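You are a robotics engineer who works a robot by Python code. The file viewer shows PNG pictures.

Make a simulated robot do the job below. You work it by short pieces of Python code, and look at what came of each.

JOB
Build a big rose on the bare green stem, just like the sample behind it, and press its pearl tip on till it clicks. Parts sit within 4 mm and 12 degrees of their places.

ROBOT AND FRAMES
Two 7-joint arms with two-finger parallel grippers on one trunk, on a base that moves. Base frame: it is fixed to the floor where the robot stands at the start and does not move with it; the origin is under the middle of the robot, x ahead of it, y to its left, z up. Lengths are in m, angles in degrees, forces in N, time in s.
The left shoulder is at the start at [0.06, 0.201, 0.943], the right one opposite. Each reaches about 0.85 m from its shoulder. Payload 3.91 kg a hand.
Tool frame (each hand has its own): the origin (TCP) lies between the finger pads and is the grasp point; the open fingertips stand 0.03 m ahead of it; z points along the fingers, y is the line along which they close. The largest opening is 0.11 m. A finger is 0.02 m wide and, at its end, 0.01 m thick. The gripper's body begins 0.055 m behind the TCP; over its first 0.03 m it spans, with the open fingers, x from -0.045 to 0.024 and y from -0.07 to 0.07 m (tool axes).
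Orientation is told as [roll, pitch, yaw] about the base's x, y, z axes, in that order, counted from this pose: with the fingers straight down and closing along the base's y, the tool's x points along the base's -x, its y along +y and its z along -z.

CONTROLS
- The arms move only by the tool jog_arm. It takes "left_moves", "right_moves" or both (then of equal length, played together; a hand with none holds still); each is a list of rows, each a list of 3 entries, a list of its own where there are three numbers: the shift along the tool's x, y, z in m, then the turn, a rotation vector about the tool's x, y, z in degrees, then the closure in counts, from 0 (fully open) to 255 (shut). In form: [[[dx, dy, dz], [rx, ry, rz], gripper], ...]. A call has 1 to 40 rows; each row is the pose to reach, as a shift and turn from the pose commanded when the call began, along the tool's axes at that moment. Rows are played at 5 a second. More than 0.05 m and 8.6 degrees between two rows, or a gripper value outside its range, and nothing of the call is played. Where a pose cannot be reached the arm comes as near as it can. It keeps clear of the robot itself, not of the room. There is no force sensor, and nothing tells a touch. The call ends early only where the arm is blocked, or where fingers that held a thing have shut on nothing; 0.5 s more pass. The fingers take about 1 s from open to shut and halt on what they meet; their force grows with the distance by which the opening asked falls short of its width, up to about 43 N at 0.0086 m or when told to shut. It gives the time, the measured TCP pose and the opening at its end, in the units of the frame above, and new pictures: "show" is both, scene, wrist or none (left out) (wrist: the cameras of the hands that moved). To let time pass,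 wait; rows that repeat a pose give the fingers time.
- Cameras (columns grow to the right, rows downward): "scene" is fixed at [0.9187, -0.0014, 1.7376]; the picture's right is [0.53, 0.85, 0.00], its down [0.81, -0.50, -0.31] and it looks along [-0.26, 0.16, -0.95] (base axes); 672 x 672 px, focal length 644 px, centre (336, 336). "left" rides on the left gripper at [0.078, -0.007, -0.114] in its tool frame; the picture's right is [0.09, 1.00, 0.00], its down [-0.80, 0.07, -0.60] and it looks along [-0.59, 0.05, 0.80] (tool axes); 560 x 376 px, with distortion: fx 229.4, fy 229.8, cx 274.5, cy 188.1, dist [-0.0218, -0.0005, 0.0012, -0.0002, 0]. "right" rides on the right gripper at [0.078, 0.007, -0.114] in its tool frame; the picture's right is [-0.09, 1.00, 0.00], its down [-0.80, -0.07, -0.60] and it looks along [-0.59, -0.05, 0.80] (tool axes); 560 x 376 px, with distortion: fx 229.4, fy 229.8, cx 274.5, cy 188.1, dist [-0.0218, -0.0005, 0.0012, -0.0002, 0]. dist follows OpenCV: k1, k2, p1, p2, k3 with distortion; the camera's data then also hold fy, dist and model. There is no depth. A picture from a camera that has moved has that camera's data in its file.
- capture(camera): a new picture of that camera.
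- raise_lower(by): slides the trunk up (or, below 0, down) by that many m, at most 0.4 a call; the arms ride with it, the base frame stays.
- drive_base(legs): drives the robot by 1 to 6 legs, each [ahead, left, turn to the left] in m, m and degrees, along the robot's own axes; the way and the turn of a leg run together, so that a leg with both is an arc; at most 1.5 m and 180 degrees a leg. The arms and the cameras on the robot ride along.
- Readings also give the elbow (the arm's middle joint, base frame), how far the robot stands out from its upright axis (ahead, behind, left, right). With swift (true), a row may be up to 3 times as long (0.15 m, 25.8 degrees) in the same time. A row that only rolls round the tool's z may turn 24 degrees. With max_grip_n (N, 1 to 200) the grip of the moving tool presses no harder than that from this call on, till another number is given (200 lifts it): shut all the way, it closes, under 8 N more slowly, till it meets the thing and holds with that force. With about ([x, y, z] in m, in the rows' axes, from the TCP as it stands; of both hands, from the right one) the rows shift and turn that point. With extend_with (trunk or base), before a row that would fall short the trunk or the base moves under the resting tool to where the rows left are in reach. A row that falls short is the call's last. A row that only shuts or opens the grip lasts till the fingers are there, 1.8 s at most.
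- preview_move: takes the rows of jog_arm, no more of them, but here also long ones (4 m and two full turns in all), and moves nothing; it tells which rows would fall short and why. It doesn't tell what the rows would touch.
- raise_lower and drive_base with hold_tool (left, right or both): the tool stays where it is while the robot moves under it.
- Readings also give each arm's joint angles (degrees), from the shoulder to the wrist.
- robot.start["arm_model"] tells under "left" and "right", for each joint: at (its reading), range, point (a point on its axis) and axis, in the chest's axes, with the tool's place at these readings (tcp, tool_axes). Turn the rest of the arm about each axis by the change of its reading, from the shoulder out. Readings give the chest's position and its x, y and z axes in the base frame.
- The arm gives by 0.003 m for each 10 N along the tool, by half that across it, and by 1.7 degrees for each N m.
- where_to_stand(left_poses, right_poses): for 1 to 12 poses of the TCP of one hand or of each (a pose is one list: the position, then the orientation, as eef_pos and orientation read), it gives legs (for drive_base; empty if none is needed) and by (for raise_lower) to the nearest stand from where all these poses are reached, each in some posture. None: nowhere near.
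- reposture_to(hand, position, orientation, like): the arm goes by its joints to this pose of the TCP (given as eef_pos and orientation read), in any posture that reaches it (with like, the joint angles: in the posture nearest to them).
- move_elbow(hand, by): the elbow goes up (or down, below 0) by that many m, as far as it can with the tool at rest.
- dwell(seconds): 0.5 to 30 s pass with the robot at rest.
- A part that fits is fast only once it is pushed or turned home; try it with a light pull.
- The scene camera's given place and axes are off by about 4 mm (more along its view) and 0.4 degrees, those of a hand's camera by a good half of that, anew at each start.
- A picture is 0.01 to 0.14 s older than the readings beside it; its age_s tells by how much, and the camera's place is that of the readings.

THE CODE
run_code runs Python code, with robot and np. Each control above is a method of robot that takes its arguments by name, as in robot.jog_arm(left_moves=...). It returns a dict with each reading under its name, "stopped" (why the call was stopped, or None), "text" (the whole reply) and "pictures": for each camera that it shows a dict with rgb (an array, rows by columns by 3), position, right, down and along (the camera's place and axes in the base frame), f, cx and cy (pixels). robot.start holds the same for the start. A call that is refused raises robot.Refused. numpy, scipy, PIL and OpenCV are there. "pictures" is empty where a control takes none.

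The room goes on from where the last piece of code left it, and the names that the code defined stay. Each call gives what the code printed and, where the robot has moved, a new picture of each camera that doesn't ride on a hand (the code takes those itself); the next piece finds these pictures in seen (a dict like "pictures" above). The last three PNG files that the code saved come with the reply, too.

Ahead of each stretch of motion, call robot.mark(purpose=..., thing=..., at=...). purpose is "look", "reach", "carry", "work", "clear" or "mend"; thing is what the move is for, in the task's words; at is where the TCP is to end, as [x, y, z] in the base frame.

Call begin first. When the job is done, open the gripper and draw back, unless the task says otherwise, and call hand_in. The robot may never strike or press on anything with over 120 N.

Request:
begin()

```text
The code runs in /workdir/runs/start0.
time_s: 0.0
left_eef_pos: [0.5263, 0.2766, 0.9491]
left_orientation: [-0.1, 0.2, 0.0]
left_gripper_width: 0.1098
left_joint angles: [-4.8, 28.3, -6.8, 75.4, -17.3, 76.6, 2.9]
left_elbow: [0.2176, 0.2908, 1.2265]
right_eef_pos: [0.4217, -0.1428, 1.0346]
right_orientation: [-0.1, 0.2, 0.0]
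right_gripper_width: 0.1099
right_joint angles: [-24.2, 15.0, -1.0, 87.5, -18.2, 85.8, 25.9]
right_elbow: [0.1394, -0.2812, 1.2603]
trunk travel left (down, up): [-0.387, 0.203]
robot x, y, heading: [-0.0027, -0.0027, -0.1]
stands out: [0.57, 0.287, 0.352, 0.352]
chest position: [0.0026, 0.0003, 0.9443]
chest axes: [[1.0, 0.0, -0.0019], [0.0, 1.0, -0.0002], [0.0019, 0.0002, 1.0]]
at 0 s; pictures: scene
```

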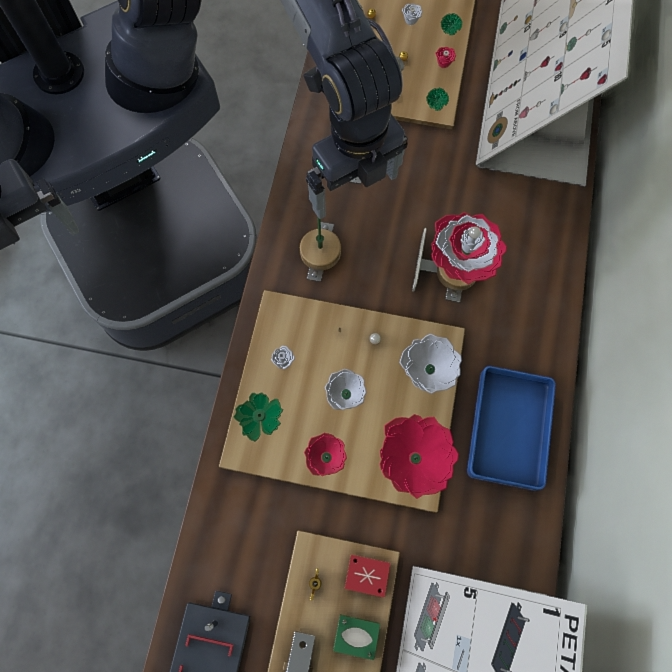

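```python
from PIL import Image
import cv2
print(robot.start.keys())
print(robot.start['text'])
print(robot.start['arm_model'])
P={}
for c in ['scene','left','right']:
    r=robot.capture(camera=c)
    P[c]=r['pictures'][c]
    print(c,{k:v for k,v in P[c].items() if k!='rgb'})
def save(rgb,name,box=None,s=2):
    im=Image.fromarray(np.asarray(rgb).astype(np.uint8))
    if box: im=im.crop(box)
    im=im.resize((int(im.width*s),int(im.height*s)),Image.LANCZOS); im.save(name)
save(P['scene']['rgb'],'a.png',(200,170,540,520),4)
save(P['left']['rgb'],'l.png',None,2.5)
save(P['right']['rgb'],'r.png',None,2.5)
```

```text
dict_keys(['stopped', 'text', 'time_s', 'left_eef_pos', 'left_orientation', 'left_gripper_width', 'left_joint angles', 'left_elbow', 'right_eef_pos', 'right_orientation', 'right_gripper_width', 'right_joint angles', 'right_elbow', 'trunk travel left (down, up)', 'robot x, y, heading', 'stands out', 'chest position', 'chest axes', 'pictures', 'arm_model'])
time_s: 0.0
left_eef_pos: [0.5263, 0.2766, 0.9491]
left_orientation: [-0.1, 0.2, 0.0]
left_gripper_width: 0.1098
left_joint angles: [-4.8, 28.3, -6.8, 75.4, -17.3, 76.6, 2.9]
left_elbow: [0.2176, 0.2908, 1.2265]
right_eef_pos: [0.4217, -0.1428, 1.0346]
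right_orientation: [-0.1, 0.2, 0.0]
right_gripper_width: 0.1099
right_joint angles: [-24.2, 15.0, -1.0, 87.5, -18.2, 85.8, 25.9]
right_elbow: [0.1394, -0.2812, 1.2603]
trunk travel left (down, up): [-0.387, 0.203]
robot x, y, heading: [-0.0027, -0.0027, -0.1]
stands out: [0.57, 0.287, 0.352, 0.352]
chest position: [0.0026, 0.0003, 0.9443]
chest axes: [[1.0, 0.0, -0.0019], [0.0, 1.0, -0.0002], [0.0019, 0.0002, 1.0]]
{'left': {'at': [-4.76, 28.32, -6.79, 75.38, -17.32, 76.6, 2.85], 'range': [[-129.0, 129.0], [-84.0, 118.0], [-147.0, 147.0], [2.0, 152.0], [-164.0, 164.0], [-115.0, 115.0], [-172.0, 172.0]], 'point': [[0.0585, 0.146, -0.1508], [0.0582, 0.2012, 0.0004], [0.106, 0.228, 0.0857], [0.2175, 0.2906, 0.2848], [0.3146, 0.2858, 0.2619], [0.5208, 0.2756, 0.2133], [0.521, 0.2756, 0.1433]], 'axis': [[-0.0018, 0.3427, 0.9395], [0.0837, 0.9362, -0.3413], [-0.4712, -0.2647, -0.8414], [-0.0207, 0.957, -0.2894], [-0.9722, 0.0483, 0.2292], [0.0497, 0.9988, 0.0004], [-0.0027, -0.0002, 1.0]], 'slides': [False, False, False, False, False, False, False], 'tcp': [0.5214, 0.2756, 0.0083], 'tool_axes': [[-1.0, 0.0, -0.0027], [0.0, 1.0, 0.0002], [0.0027, 0.0002, -1.0]]}, 'right': {'at': [-24.24, 15.03, -0.96, 87.51, -18.16, 85.83, 25.95], 'range': [[-129.0, 129.0], [-84.0, 118.0], [-147.0, 147.0], [2.0, 152.0], [-164.0, 164.0], [-115.0, 115.0], [-172.0, 172.0]], 'point': [[0.0585, -0.1464, -0.1509], [0.0582, -0.2016, 0.0003], [0.082, -0.2251, 0.096], [0.1375, -0.2798, 0.3194], [0.2271, -0.2363, 0.3124], [0.4174, -0.1436, 0.2976], [0.4176, -0.1436, 0.2276]], 'axis': [[0.0018, 0.3431, -0.9393], [-0.4111, 0.8565, 0.3121], [0.2346, -0.2314, 0.9442], [-0.3964, 0.8641, 0.3103], [0.897, 0.4366, -0.0699], [-0.4377, 0.8991, -0.0007], [0.0027, 0.0006, -1.0]], 'slides': [False, False, False, False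, False, False, False], 'tcp': [0.418, -0.1435, 0.0926], 'tool_axes': [[-1.0, -0.0001, -0.0027], [-0.0001, 1.0, 0.0006], [0.0027, 0.0006, -1.0]]}}
scene {'position': array([ 9.1870e-01, -1.4000e-03,  1.7376e+00]), 'right': array([0.5289, 0.8487, 0.    ]), 'down': array([ 0.8078, -0.5035, -0.3064]), 'along': array([-0.26  ,  0.1621, -0.9519]), 'f': 644.5, 'cx': 336.0, 'cy': 336.0, 'age_s': 0.057}
left {'position': array([0.4476, 0.2681, 1.0627]), 'right': array([-0.0884,  0.9961, -0.0012]), 'down': array([0.8012, 0.0718, 0.5941]), 'along': array([ 0.5919,  0.0516, -0.8044]), 'f': 229.4, 'cx': 274.5, 'cy': 188.1, 'fy': 229.8, 'dist': array([-0.0218, -0.0005,  0.0012, -0.0002,  0.    ]), 'model': 'radial', 'age_s': 0.025}
right {'position': array([ 0.3449, -0.1356,  1.1493]), 'right': array([8.680e-02, 9.962e-01, 9.000e-04]), 'down': array([ 0.8003, -0.0702,  0.5955]), 'along': array([ 0.5933, -0.0509, -0.8034]), 'f': 229.4, 'cx': 274.5, 'cy': 188.1, 'fy': 229.8, 'dist': array([-0.0218, -0.0005,  0.0012, -0.0002,  0.    ]), 'model': 'radial', 'age_s': 0.051}
at 0 s; pictures: a.png, l.png, r.png
```

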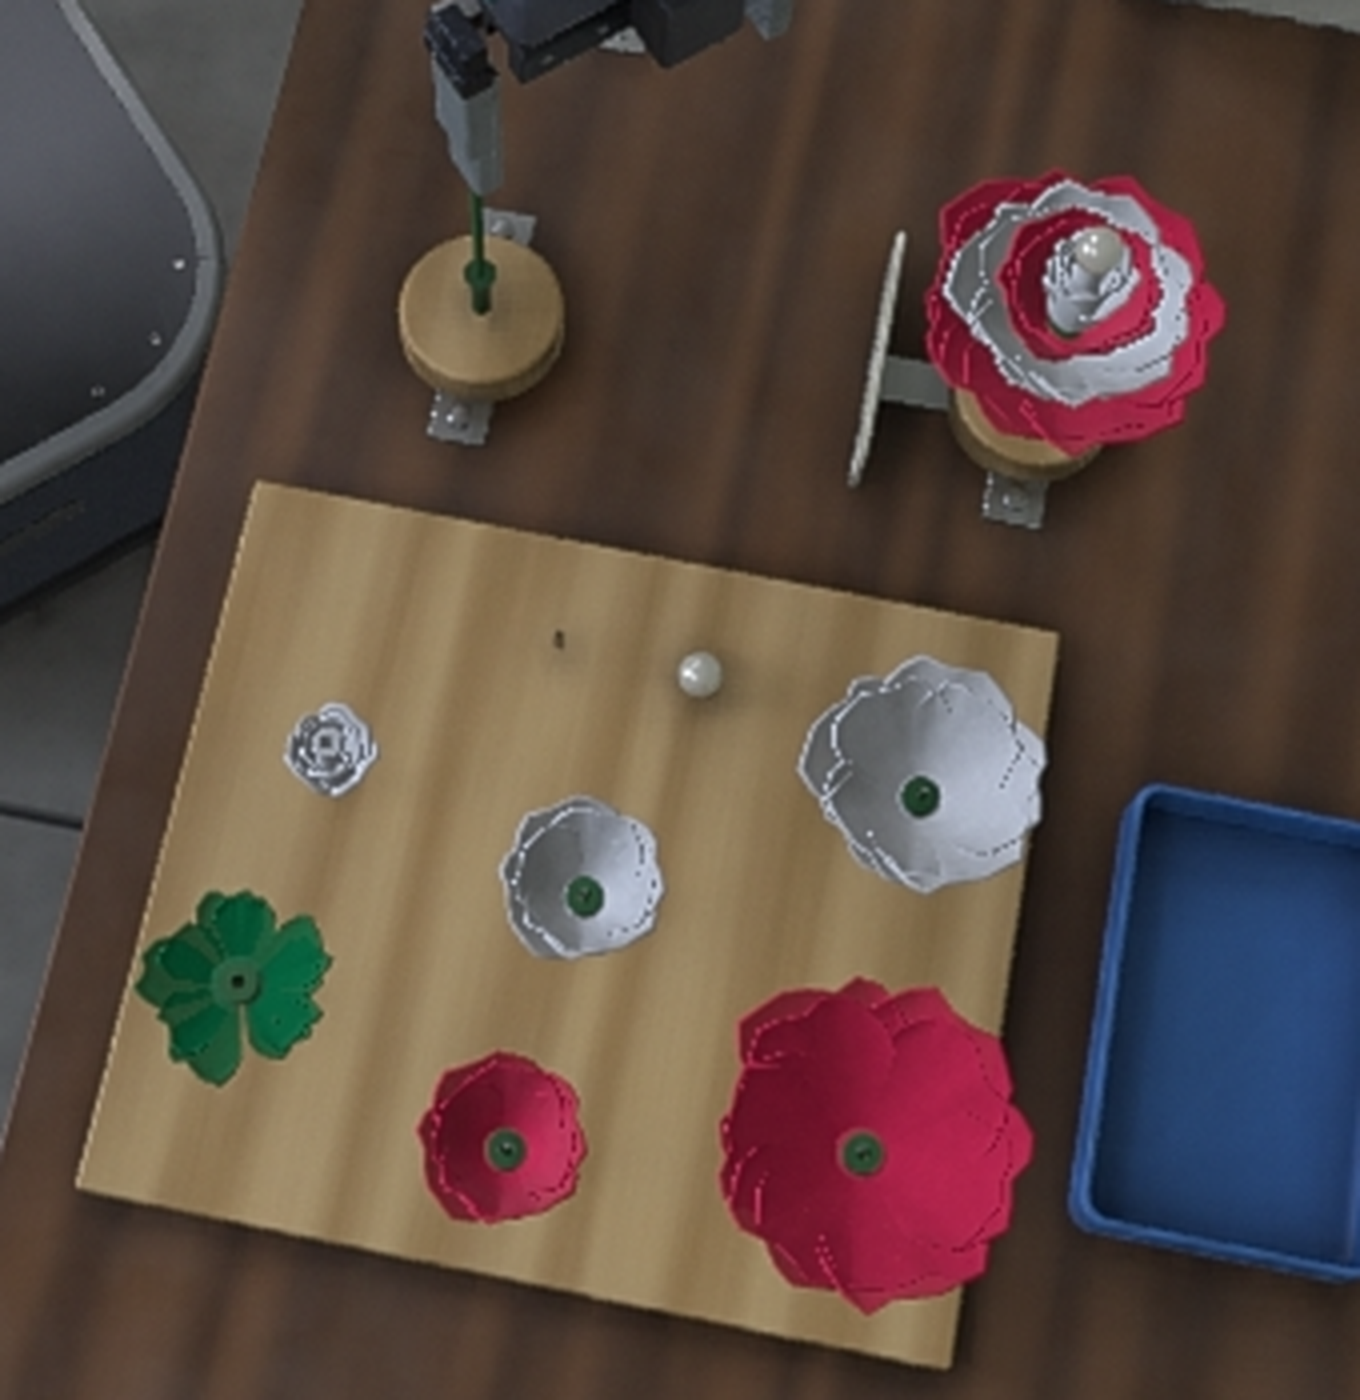

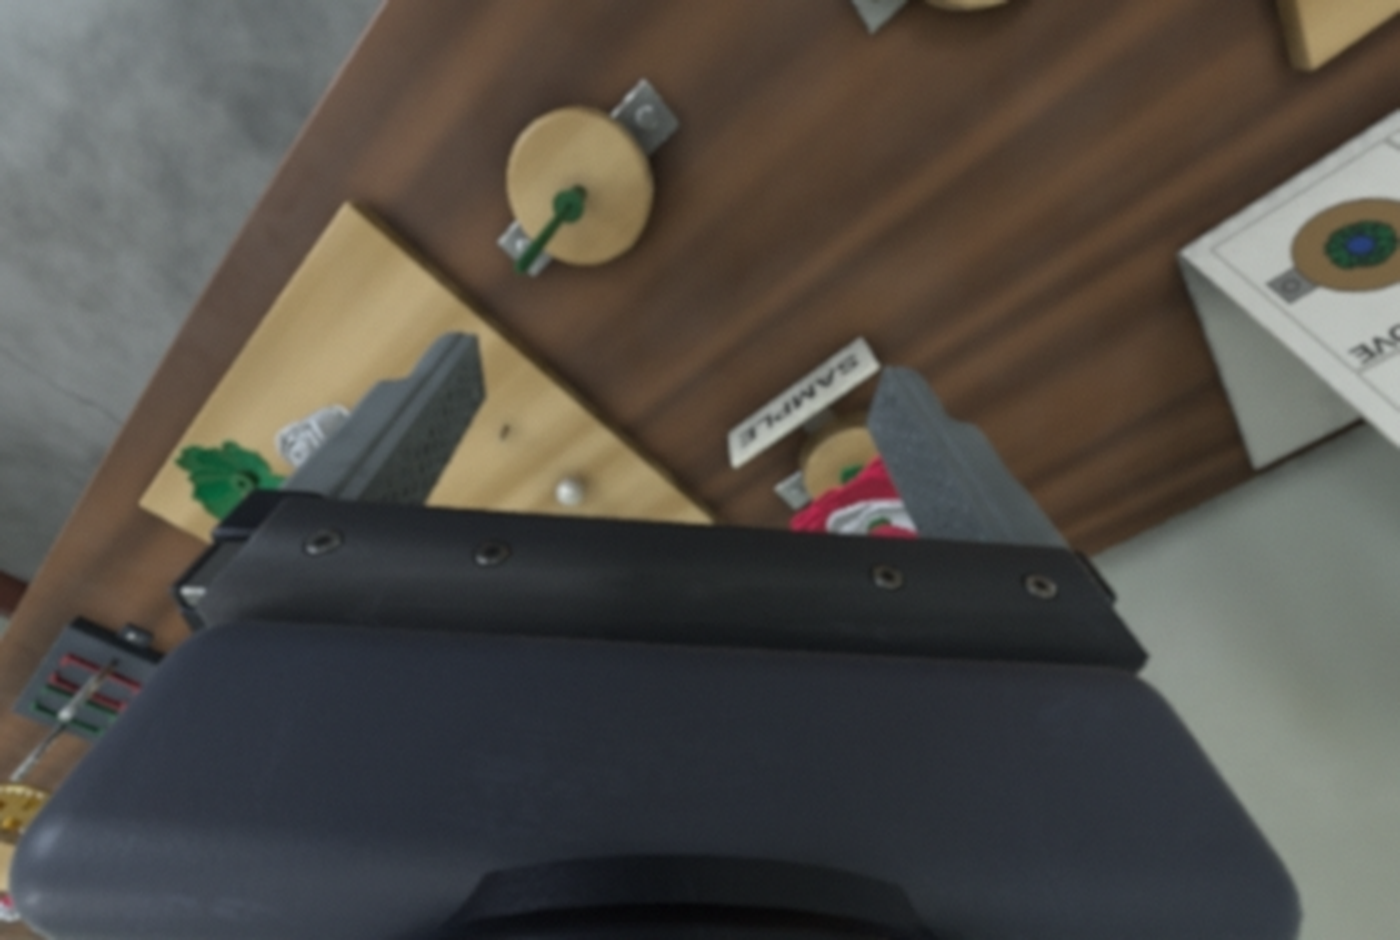

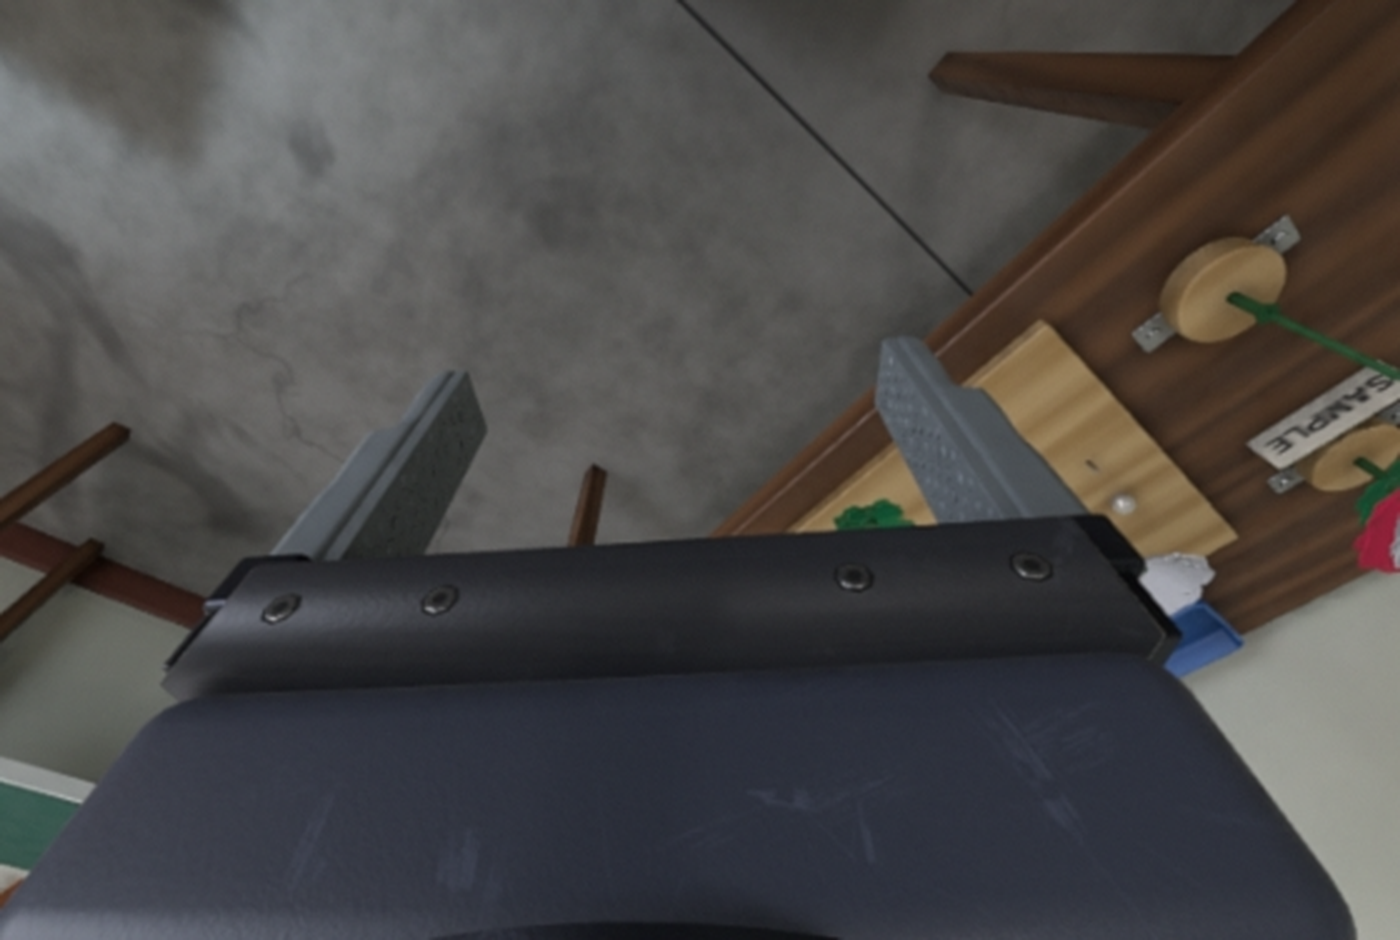

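```python
from scipy.spatial.transform import Rotation as Rot
from PIL import ImageDraw
def cap(c,n=6):
    ps=[robot.capture(camera=c)['pictures'][c] for _ in range(n)]
    p=dict(ps[-1]); p['rgb']=np.mean([q['rgb'].astype(float) for q in ps],0).round().astype(np.uint8)
    return p
for c in ['scene','left','right']: P[c]=cap(c,8)
P0=dict(P)
def zoom(p,name,box,s=8,grid=10,marks=None,gamma=1.0):
    rgb=p['rgb'] if isinstance(p,dict) else p
    a=(255*(rgb/255.)**gamma).astype(np.uint8)
    im=Image.fromarray(a).crop(box); im=im.resize((int(im.width*s),int(im.height*s)),Image.BICUBIC)
    d=ImageDraw.Draw(im)
    if grid:
        for x in range((box[0]//grid+1)*grid,box[2],grid):
            X=(x-box[0]+.5)*s; d.line([(X,0),(X,8)],fill=(255,255,0)); d.text((X-8,10),str(x),fill=(255,255,0))
        for y in range((box[1]//grid+1)*grid,box[3],grid):
            Y=(y-box[1]+.5)*s; d.line([(0,Y),(8,Y)],fill=(255,255,0)); d.text((10,Y-5),str(y),fill=(255,255,0))
    if marks is not None:
        for m in marks:
            X=(m[0]-box[0]+.5)*s;Y=(m[1]-box[1]+.5)*s
            d.line([(X-4,Y),(X+4,Y)],fill=(0,255,255));d.line([(X,Y-4),(X,Y+4)],fill=(0,255,255))
    if name: im.save(name)
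    return im
zoom(P['scene'],'a.png',(405,200,515,310),11)
zoom(P['left'],'b.png',(280,130,400,225),10)
zoom(P['right'],'c.png',(430,80,560,270),7)
```

```text
at 0 s; pictures: a.png, b.png, c.png
```

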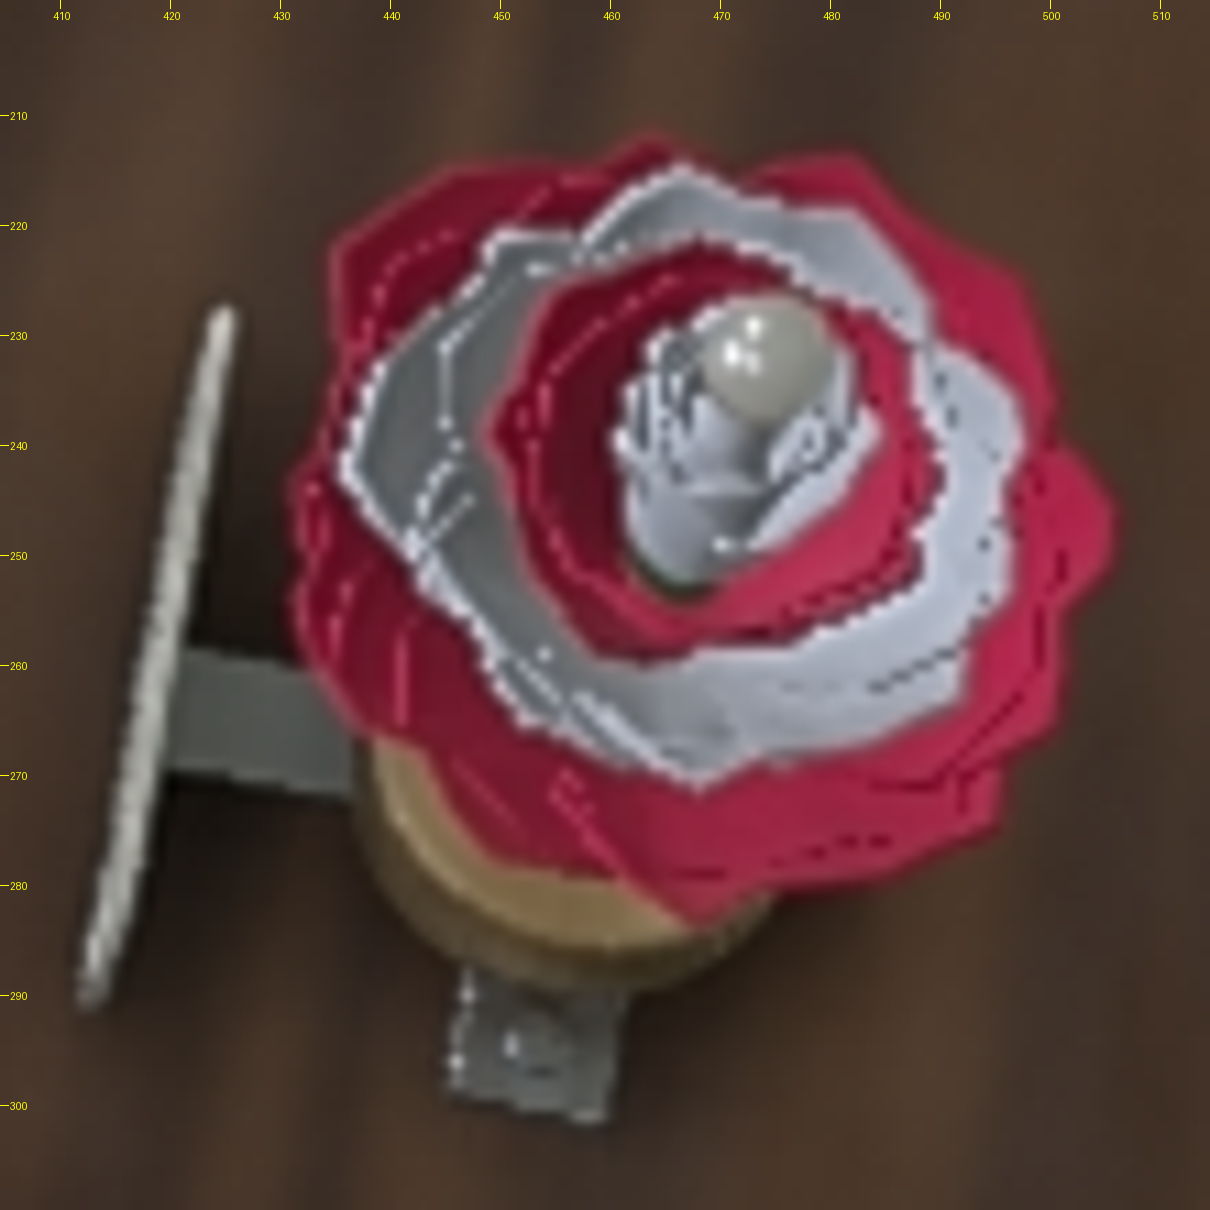

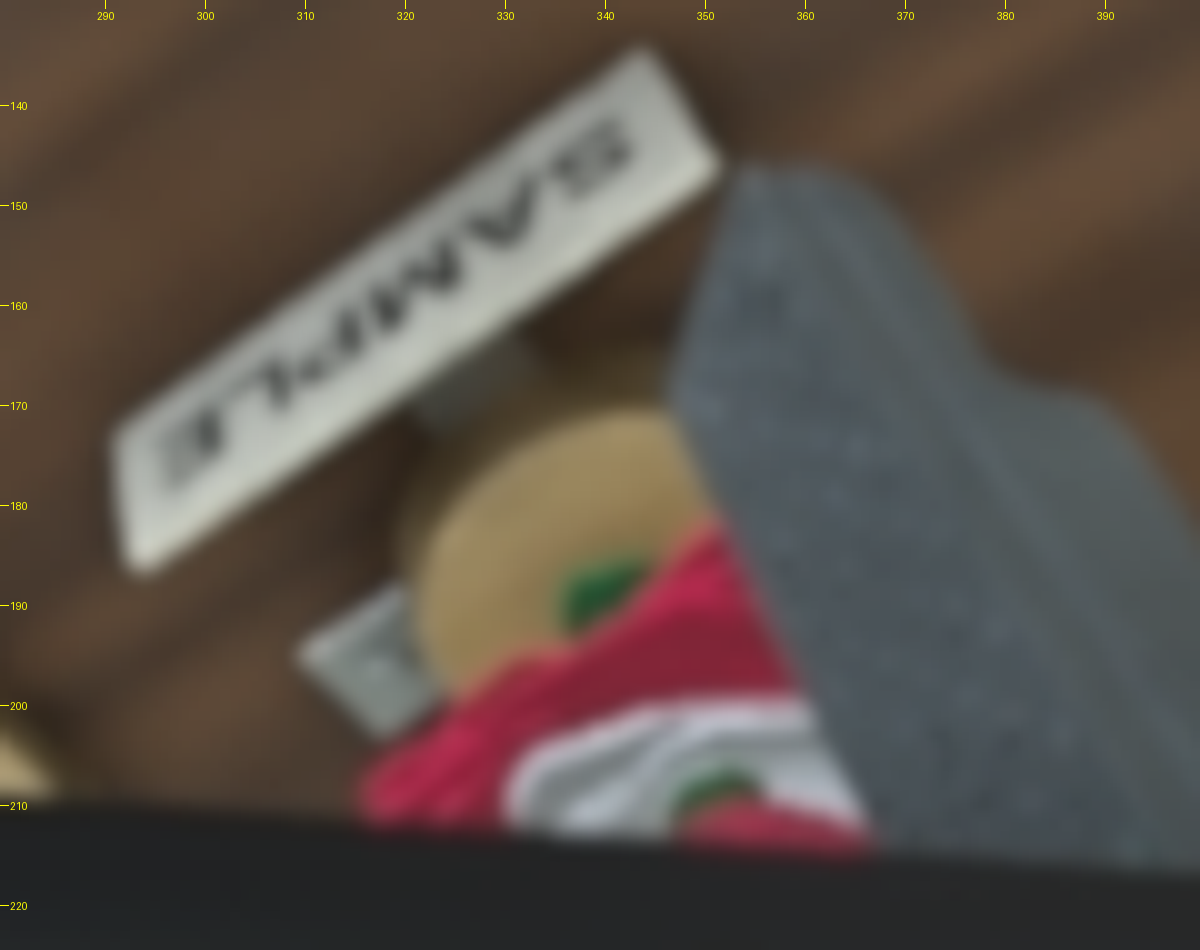

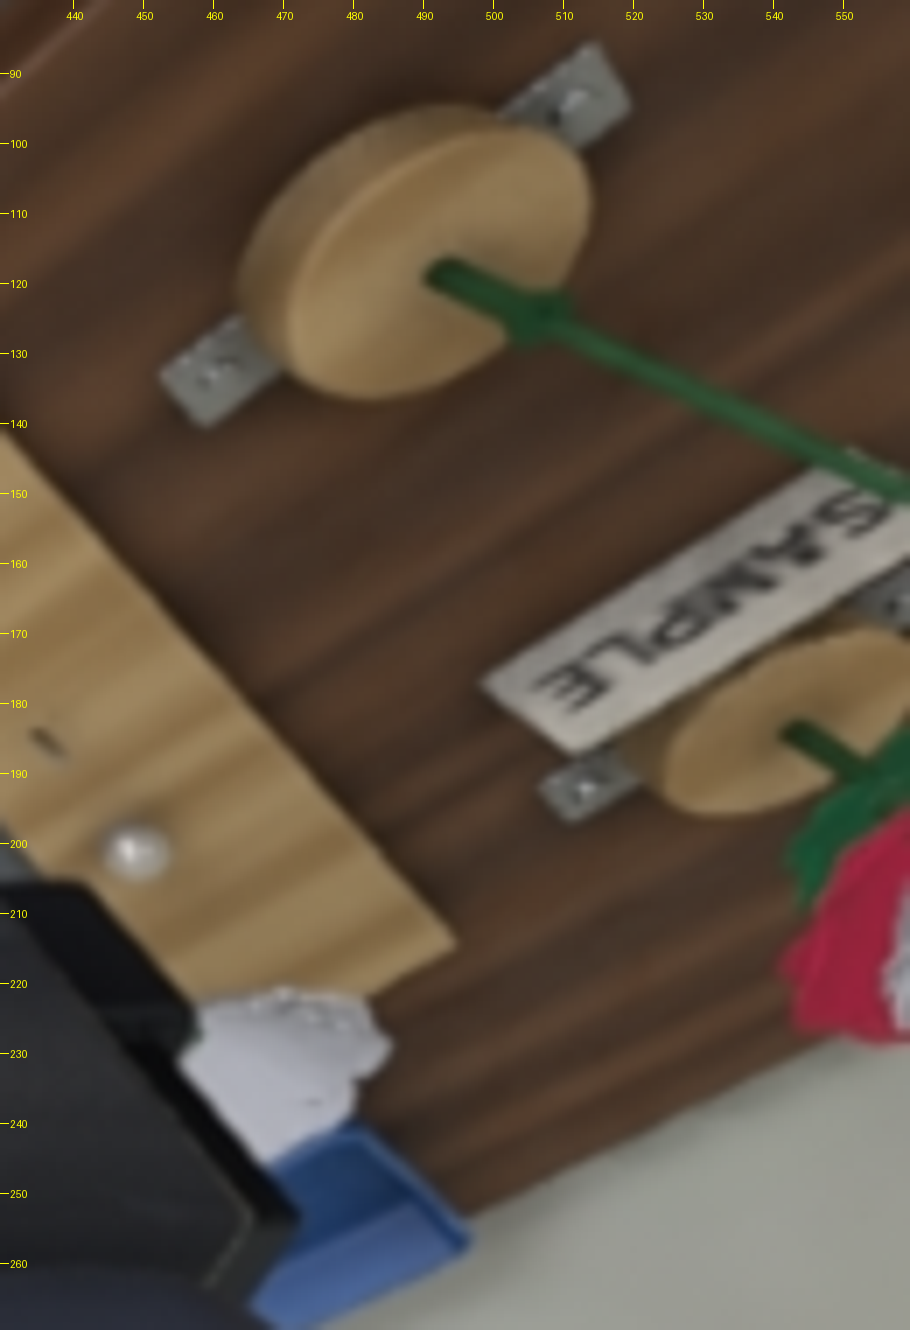

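```python
def KD(p):
    K=np.array([[p['f'],0,p['cx']],[0,p.get('fy',p['f']),p['cy']],[0,0,1.]])
    return K,np.array(p.get('dist',np.zeros(5)),float)
def camR(p):
    M=np.array([p['right'],p['down'],p['along']]).T
    u,s,vt=np.linalg.svd(M); return u@vt
def ray(p,uv):
    K,D=KD(p)
    n=cv2.undistortPoints(np.array([[uv]],float),K,D)[0,0]
    d=camR(p)@np.array([n[0],n[1],1.]); return np.array(p['position']),d/np.linalg.norm(d)
def proj(p,X):
    K,D=KD(p); X=np.atleast_2d(X).astype(float)
    Xc=(X-np.array(p['position']))@camR(p)
    return cv2.projectPoints(Xc,np.zeros(3),np.zeros(3),K,D)[0][:,0]
def atz(p,uv,z):
    o,d=ray(p,uv); return o+d*(z-o[2])/d[2]
def tri(obs):
    A=np.zeros((3,3));b=np.zeros(3)
    rs=[ray(p,uv) for p,uv in obs]
    for o,d in rs:
        M=np.eye(3)-np.outer(d,d);A+=M;b+=M@o
    X=np.linalg.solve(A,b)
    return X.round(4),[round(1000*np.linalg.norm(np.cross(X-o,d)),1) for o,d in rs]
np.set_printoptions(precision=4,suppress=True)
zoom(P['scene'],'a.png',(255,195,395,375),7)
zoom(P['left'],'b.png',(50,20,300,220),5.5)
zoom(P['scene'],'c.png',(215,325,470,515),5.5)
```

```text
at 0 s; pictures: a.png, b.png, c.png
```

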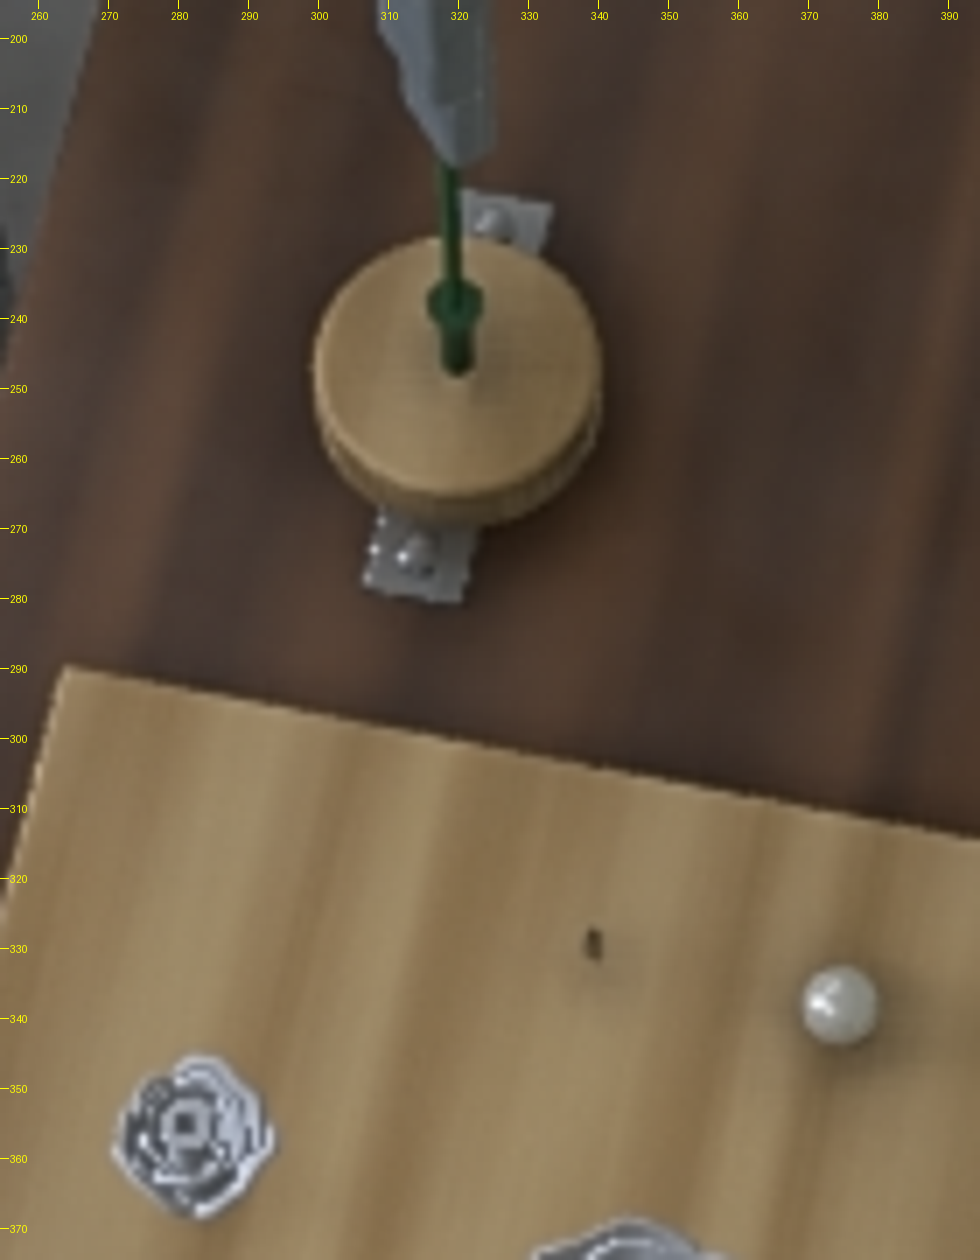

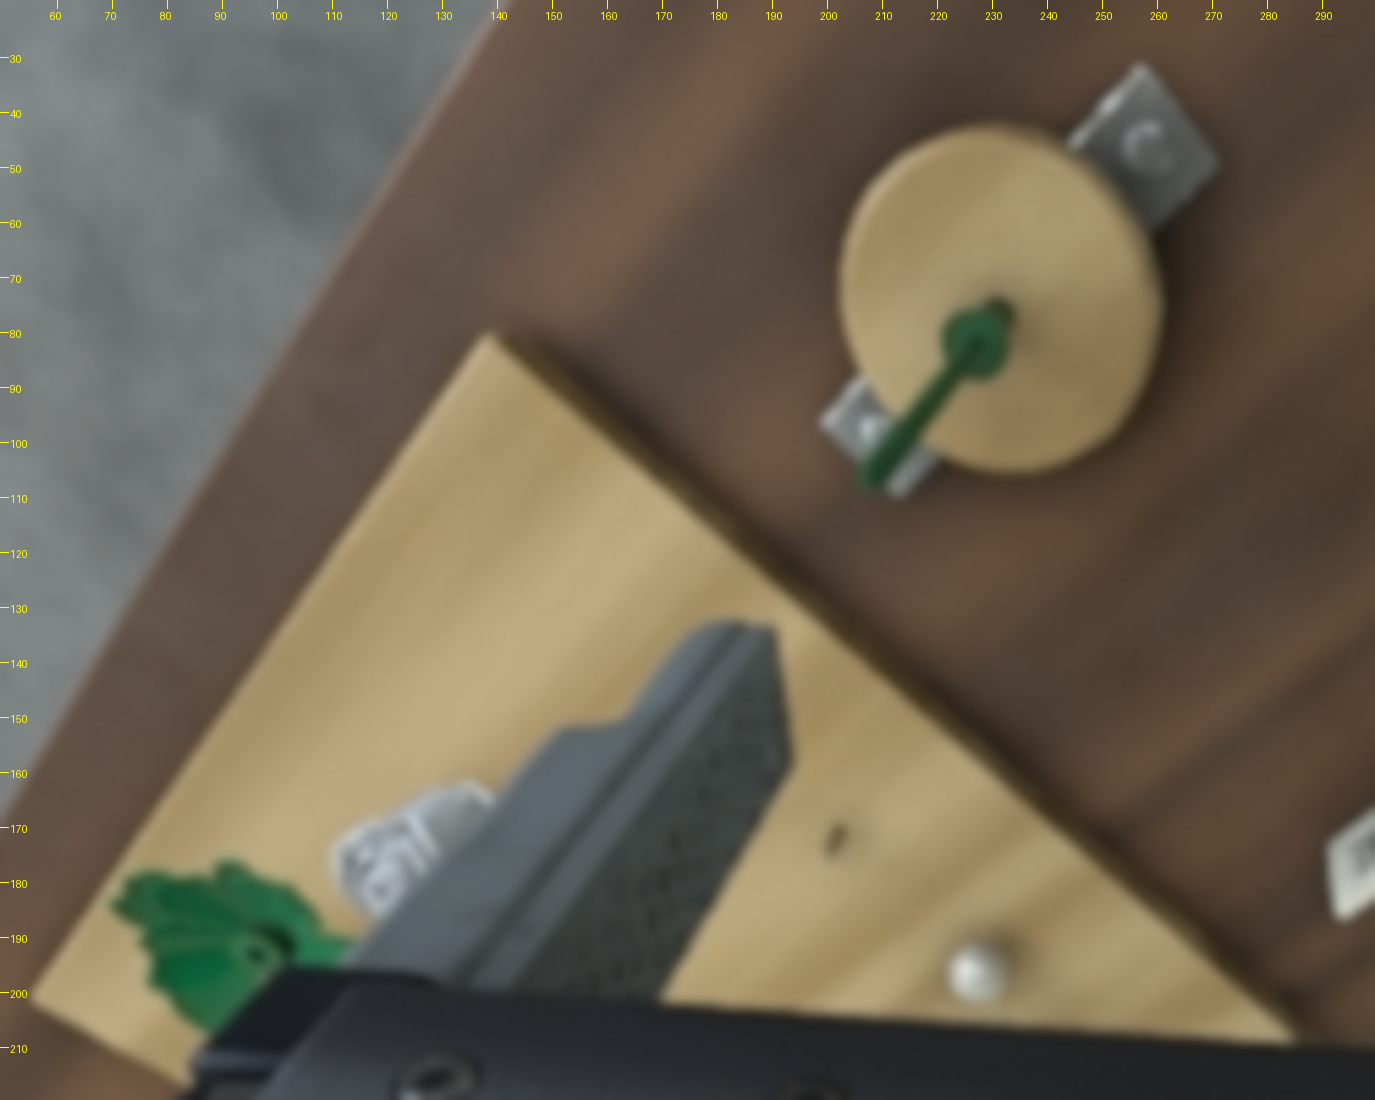

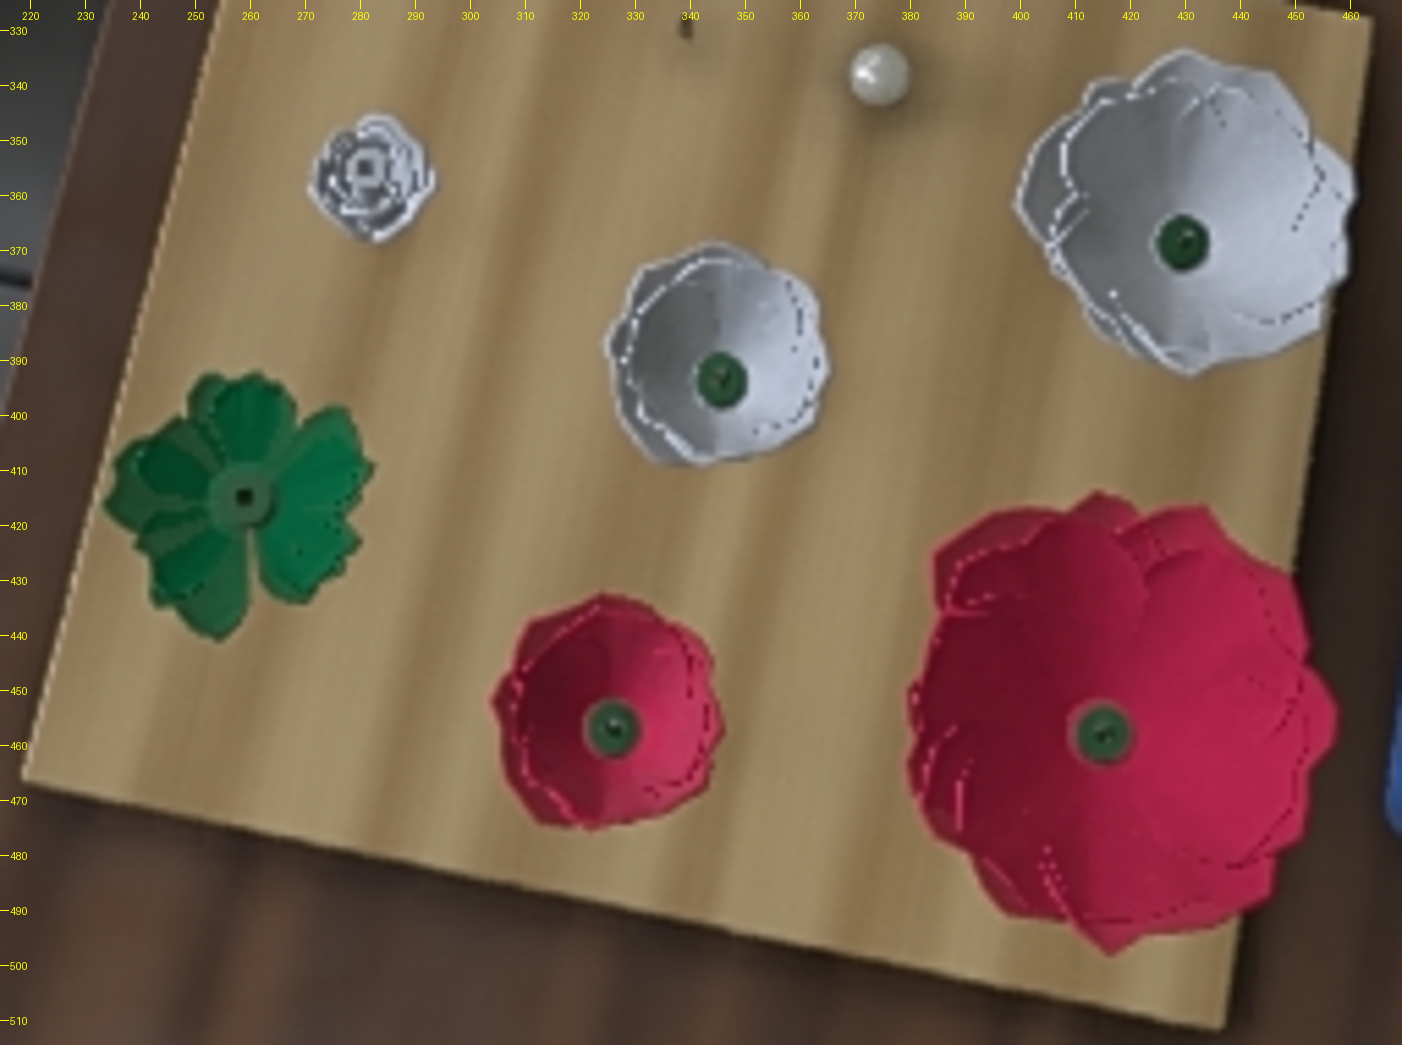

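```python
S,L,R_=P0['scene'],P0['left'],P0['right']
print('board corner',tri([(S,(263.7,289.8)),(L,(138.5,80))]))
print('board corner2',tri([(S,(218.5,466)),(L,(55,201))]))
print('board corner3',tri([(S,(464,327.5)),(R_,(494.5,214.3))]))
print('pearl',tri([(S,(374.4,338)),(L,(227.3,196.5)),(R_,(449,201.3))]))
print('pin',tri([(S,(339.2,329.3)),(L,(201.5,172.3)),(R_,(436,185.6))]))
print('collar',tri([(S,(319.3,237.8)),(L,(227,82)),(R_,(506.5,125))]))
print('stembase',tri([(S,(319.7,246.2)),(L,(231,76.5)),(R_,(492.5,118.3))]))
print('screw',tri([(S,(314,273.5)),(L,(208.3,97.5)),(R_,(461,132.5))]))
print('screw2',tri([(S,(325,226.5)),(L,(258,46)),(R_,(511,94))]))
print('calyx hole',tri([(S,(259,414.8)),(L,(96.3,193))]))
for z in [0.86,0.87,.88,.89,.9,.91,.92]: print(z,atz(L,(207.8,106.5),z))
print('sample screw',tri([(S,(453,294.8)),(L,(318,195.5)),(R_,(513.5,192))]))
```

```text
board corner (array([0.5212, 0.1064, 0.7593]), [np.float64(0.7), np.float64(0.7)])
board corner2 (array([ 0.732 , -0.0924,  0.7601]), [np.float64(0.2), np.float64(0.2)])
board corner3 (array([0.7486, 0.3449, 0.765 ]), [np.float64(0.2), np.float64(0.2)])
pearl (array([0.6888, 0.2124, 0.7719]), [np.float64(0.9), np.float64(2.8), np.float64(2.3)])
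pin (array([0.6467, 0.1737, 0.7683]), [np.float64(0.5), np.float64(2.0), np.float64(1.7)])
collar (array([0.5071, 0.2228, 0.8016]), [np.float64(1.2), np.float64(2.1), np.float64(1.2)])
stembase (array([0.5072, 0.2226, 0.7718]), [np.float64(1.5), np.float64(2.1), np.float64(1.2)])
screw (array([0.5378, 0.1911, 0.7561]), [np.float64(1.9), np.float64(2.4), np.float64(0.7)])
screw2 (array([0.4741, 0.2521, 0.7552]), [np.float64(1.4), np.float64(1.6), np.float64(0.3)])
calyx hole (array([ 0.6989, -0.0025,  0.7697]), [np.float64(0.3), np.float64(0.3)])
0.86 [0.5137 0.2152 0.86  ]
0.87 [0.5104 0.2178 0.87  ]
0.88 [0.5072 0.2204 0.88  ]
0.89 [0.5039 0.223  0.89  ]
0.9 [0.5007 0.2256 0.9   ]
0.91 [0.4974 0.2282 0.91  ]
0.92 [0.4941 0.2309 0.92  ]
sample screw (array([0.6897, 0.3661, 0.7531]), [np.float64(1.3), np.float64(4.4), np.float64(3.7)])
at 0 s; pictures: none, as the robot has not moved
```

```python
e1=atz(S,(300,76),.75);e2=atz(S,(145,668),.75)
print('edge',e1,e2)
d=(e1-e2);d/=np.linalg.norm(d);print(d,np.degrees(np.arctan2(-d[0],d[1])))
TH=np.radians(46.5);U=np.array([np.cos(TH),np.sin(TH),0]);V=np.array([-np.sin(TH),np.cos(TH),0]);Z=np.array([0,0,1.])
def uv(X): X=np.array(X);return np.array([X@U,X@V,X[2]])
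def xy(u,v,z): return u*U+v*V+z*Z
for n,p,px,z in [('edge',S,(300,76),.75),('edge',S,(145,668),.75),('stem',S,(319.3,237.8),.80),('calyx',S,(259,414.8),.772),('bigred',S,(414.8,458),.772),('lwhite',S,(429.5,368.5),.772),('swhite',S,(345.7,393.6),.772),('sred',S,(325.8,457),.772),('bud',S,(281,355.2),.795),('pearl',S,(374.4,338),.772),
   ('other stand',L,(385,2),.76),('other tab',L,(350,10),.752),('leg',R_,(375,29),0),('leg2',R_,(238,188),0),('sheet',S,(476,164),.76),('sheet back',S,(585,184),.75),('base front',S,(254,240),.25),('base f2',S,(240,280),.25),('base f3',S,(150,330),.25),('base l',S,(225,180),.25),('chest',S,(150,165),.8),('chest',S,(218,105),.8)]:
    X=atz(p,px,z);print(n,X,uv(X))
for z in [.88,.89,.9,.91]: print('sample pearl',atz(S,(474.3,232),z))
print('sample stem',atz(R_,(543,184.5),.772),atz(S,(458.5,267),.772))
zoom(S,'a.png',(270,0,500,230),5,grid=20,gamma=.7)
zoom(L,'b.png',(300,0,560,150),5,grid=20,gamma=.8)
```

```text
edge [0.1849 0.3775 0.75  ] [ 0.9181 -0.3118  0.75  ]
[-0.7286  0.6849  0.    ] 46.77045681938707
edge [0.1849 0.3775 0.75  ] [0.4011 0.1258 0.75  ]
edge [ 0.9181 -0.3118  0.75  ] [ 0.4058 -0.8806  0.75  ]
stem [0.5077 0.2232 0.8   ] [ 0.5113 -0.2146  0.8   ]
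calyx [ 0.6996 -0.0023  0.772 ] [ 0.48   -0.5091  0.772 ]
bigred [0.8781 0.1617 0.772 ] [ 0.7217 -0.5257  0.772 ]
lwhite [0.7764 0.2579 0.772 ] [ 0.7215 -0.3856  0.772 ]
swhite [0.7413 0.1266 0.772 ] [ 0.6022 -0.4506  0.772 ]
sred [0.807  0.0504 0.772 ] [ 0.5921 -0.5507  0.772 ]
bud [0.643  0.0718 0.795 ] [ 0.4947 -0.417   0.795 ]
pearl [0.6897 0.2125 0.772 ] [ 0.6289 -0.354   0.772 ]
other stand [0.4204 0.3808 0.76  ] [ 0.5656 -0.0428  0.76  ]
other tab [0.4303 0.3483 0.752 ] [ 0.5488 -0.0724  0.752 ]
leg [0.4083 0.2806 0.    ] [ 0.4846 -0.103   0.    ]
leg2 [ 1.1729 -0.4351  0.    ] [ 0.4918 -1.1503  0.    ]
sheet [0.5134 0.5388 0.76  ] [ 0.7442 -0.0016  0.76  ]
sheet back [0.6423 0.682  0.75  ] [0.9368 0.0036 0.75  ]
base front [0.1839 0.2105 0.25  ] [0.2793 0.0115 0.25  ]
base f2 [0.2611 0.1263 0.25  ] [ 0.2714 -0.1025  0.25  ]
base f3 [ 0.2601 -0.1239  0.25  ] [ 0.0891 -0.2739  0.25  ]
base l [-0.0078  0.2321  0.25  ] [0.163  0.1654 0.25  ]
chest [0.2434 0.0532 0.8   ] [ 0.2062 -0.1399  0.8   ]
chest [0.199 0.207 0.8  ] [ 0.2871 -0.0018  0.8   ]
sample pearl [0.6556 0.4029 0.88  ]
sample pearl [0.6586 0.3982 0.89  ]
sample pearl [0.6617 0.3935 0.9   ]
sample pearl [0.6648 0.3887 0.91  ]
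sample stem [0.6623 0.4014 0.772 ] [0.6603 0.395  0.772 ]
at 0 s; pictures: a.png, b.png
```

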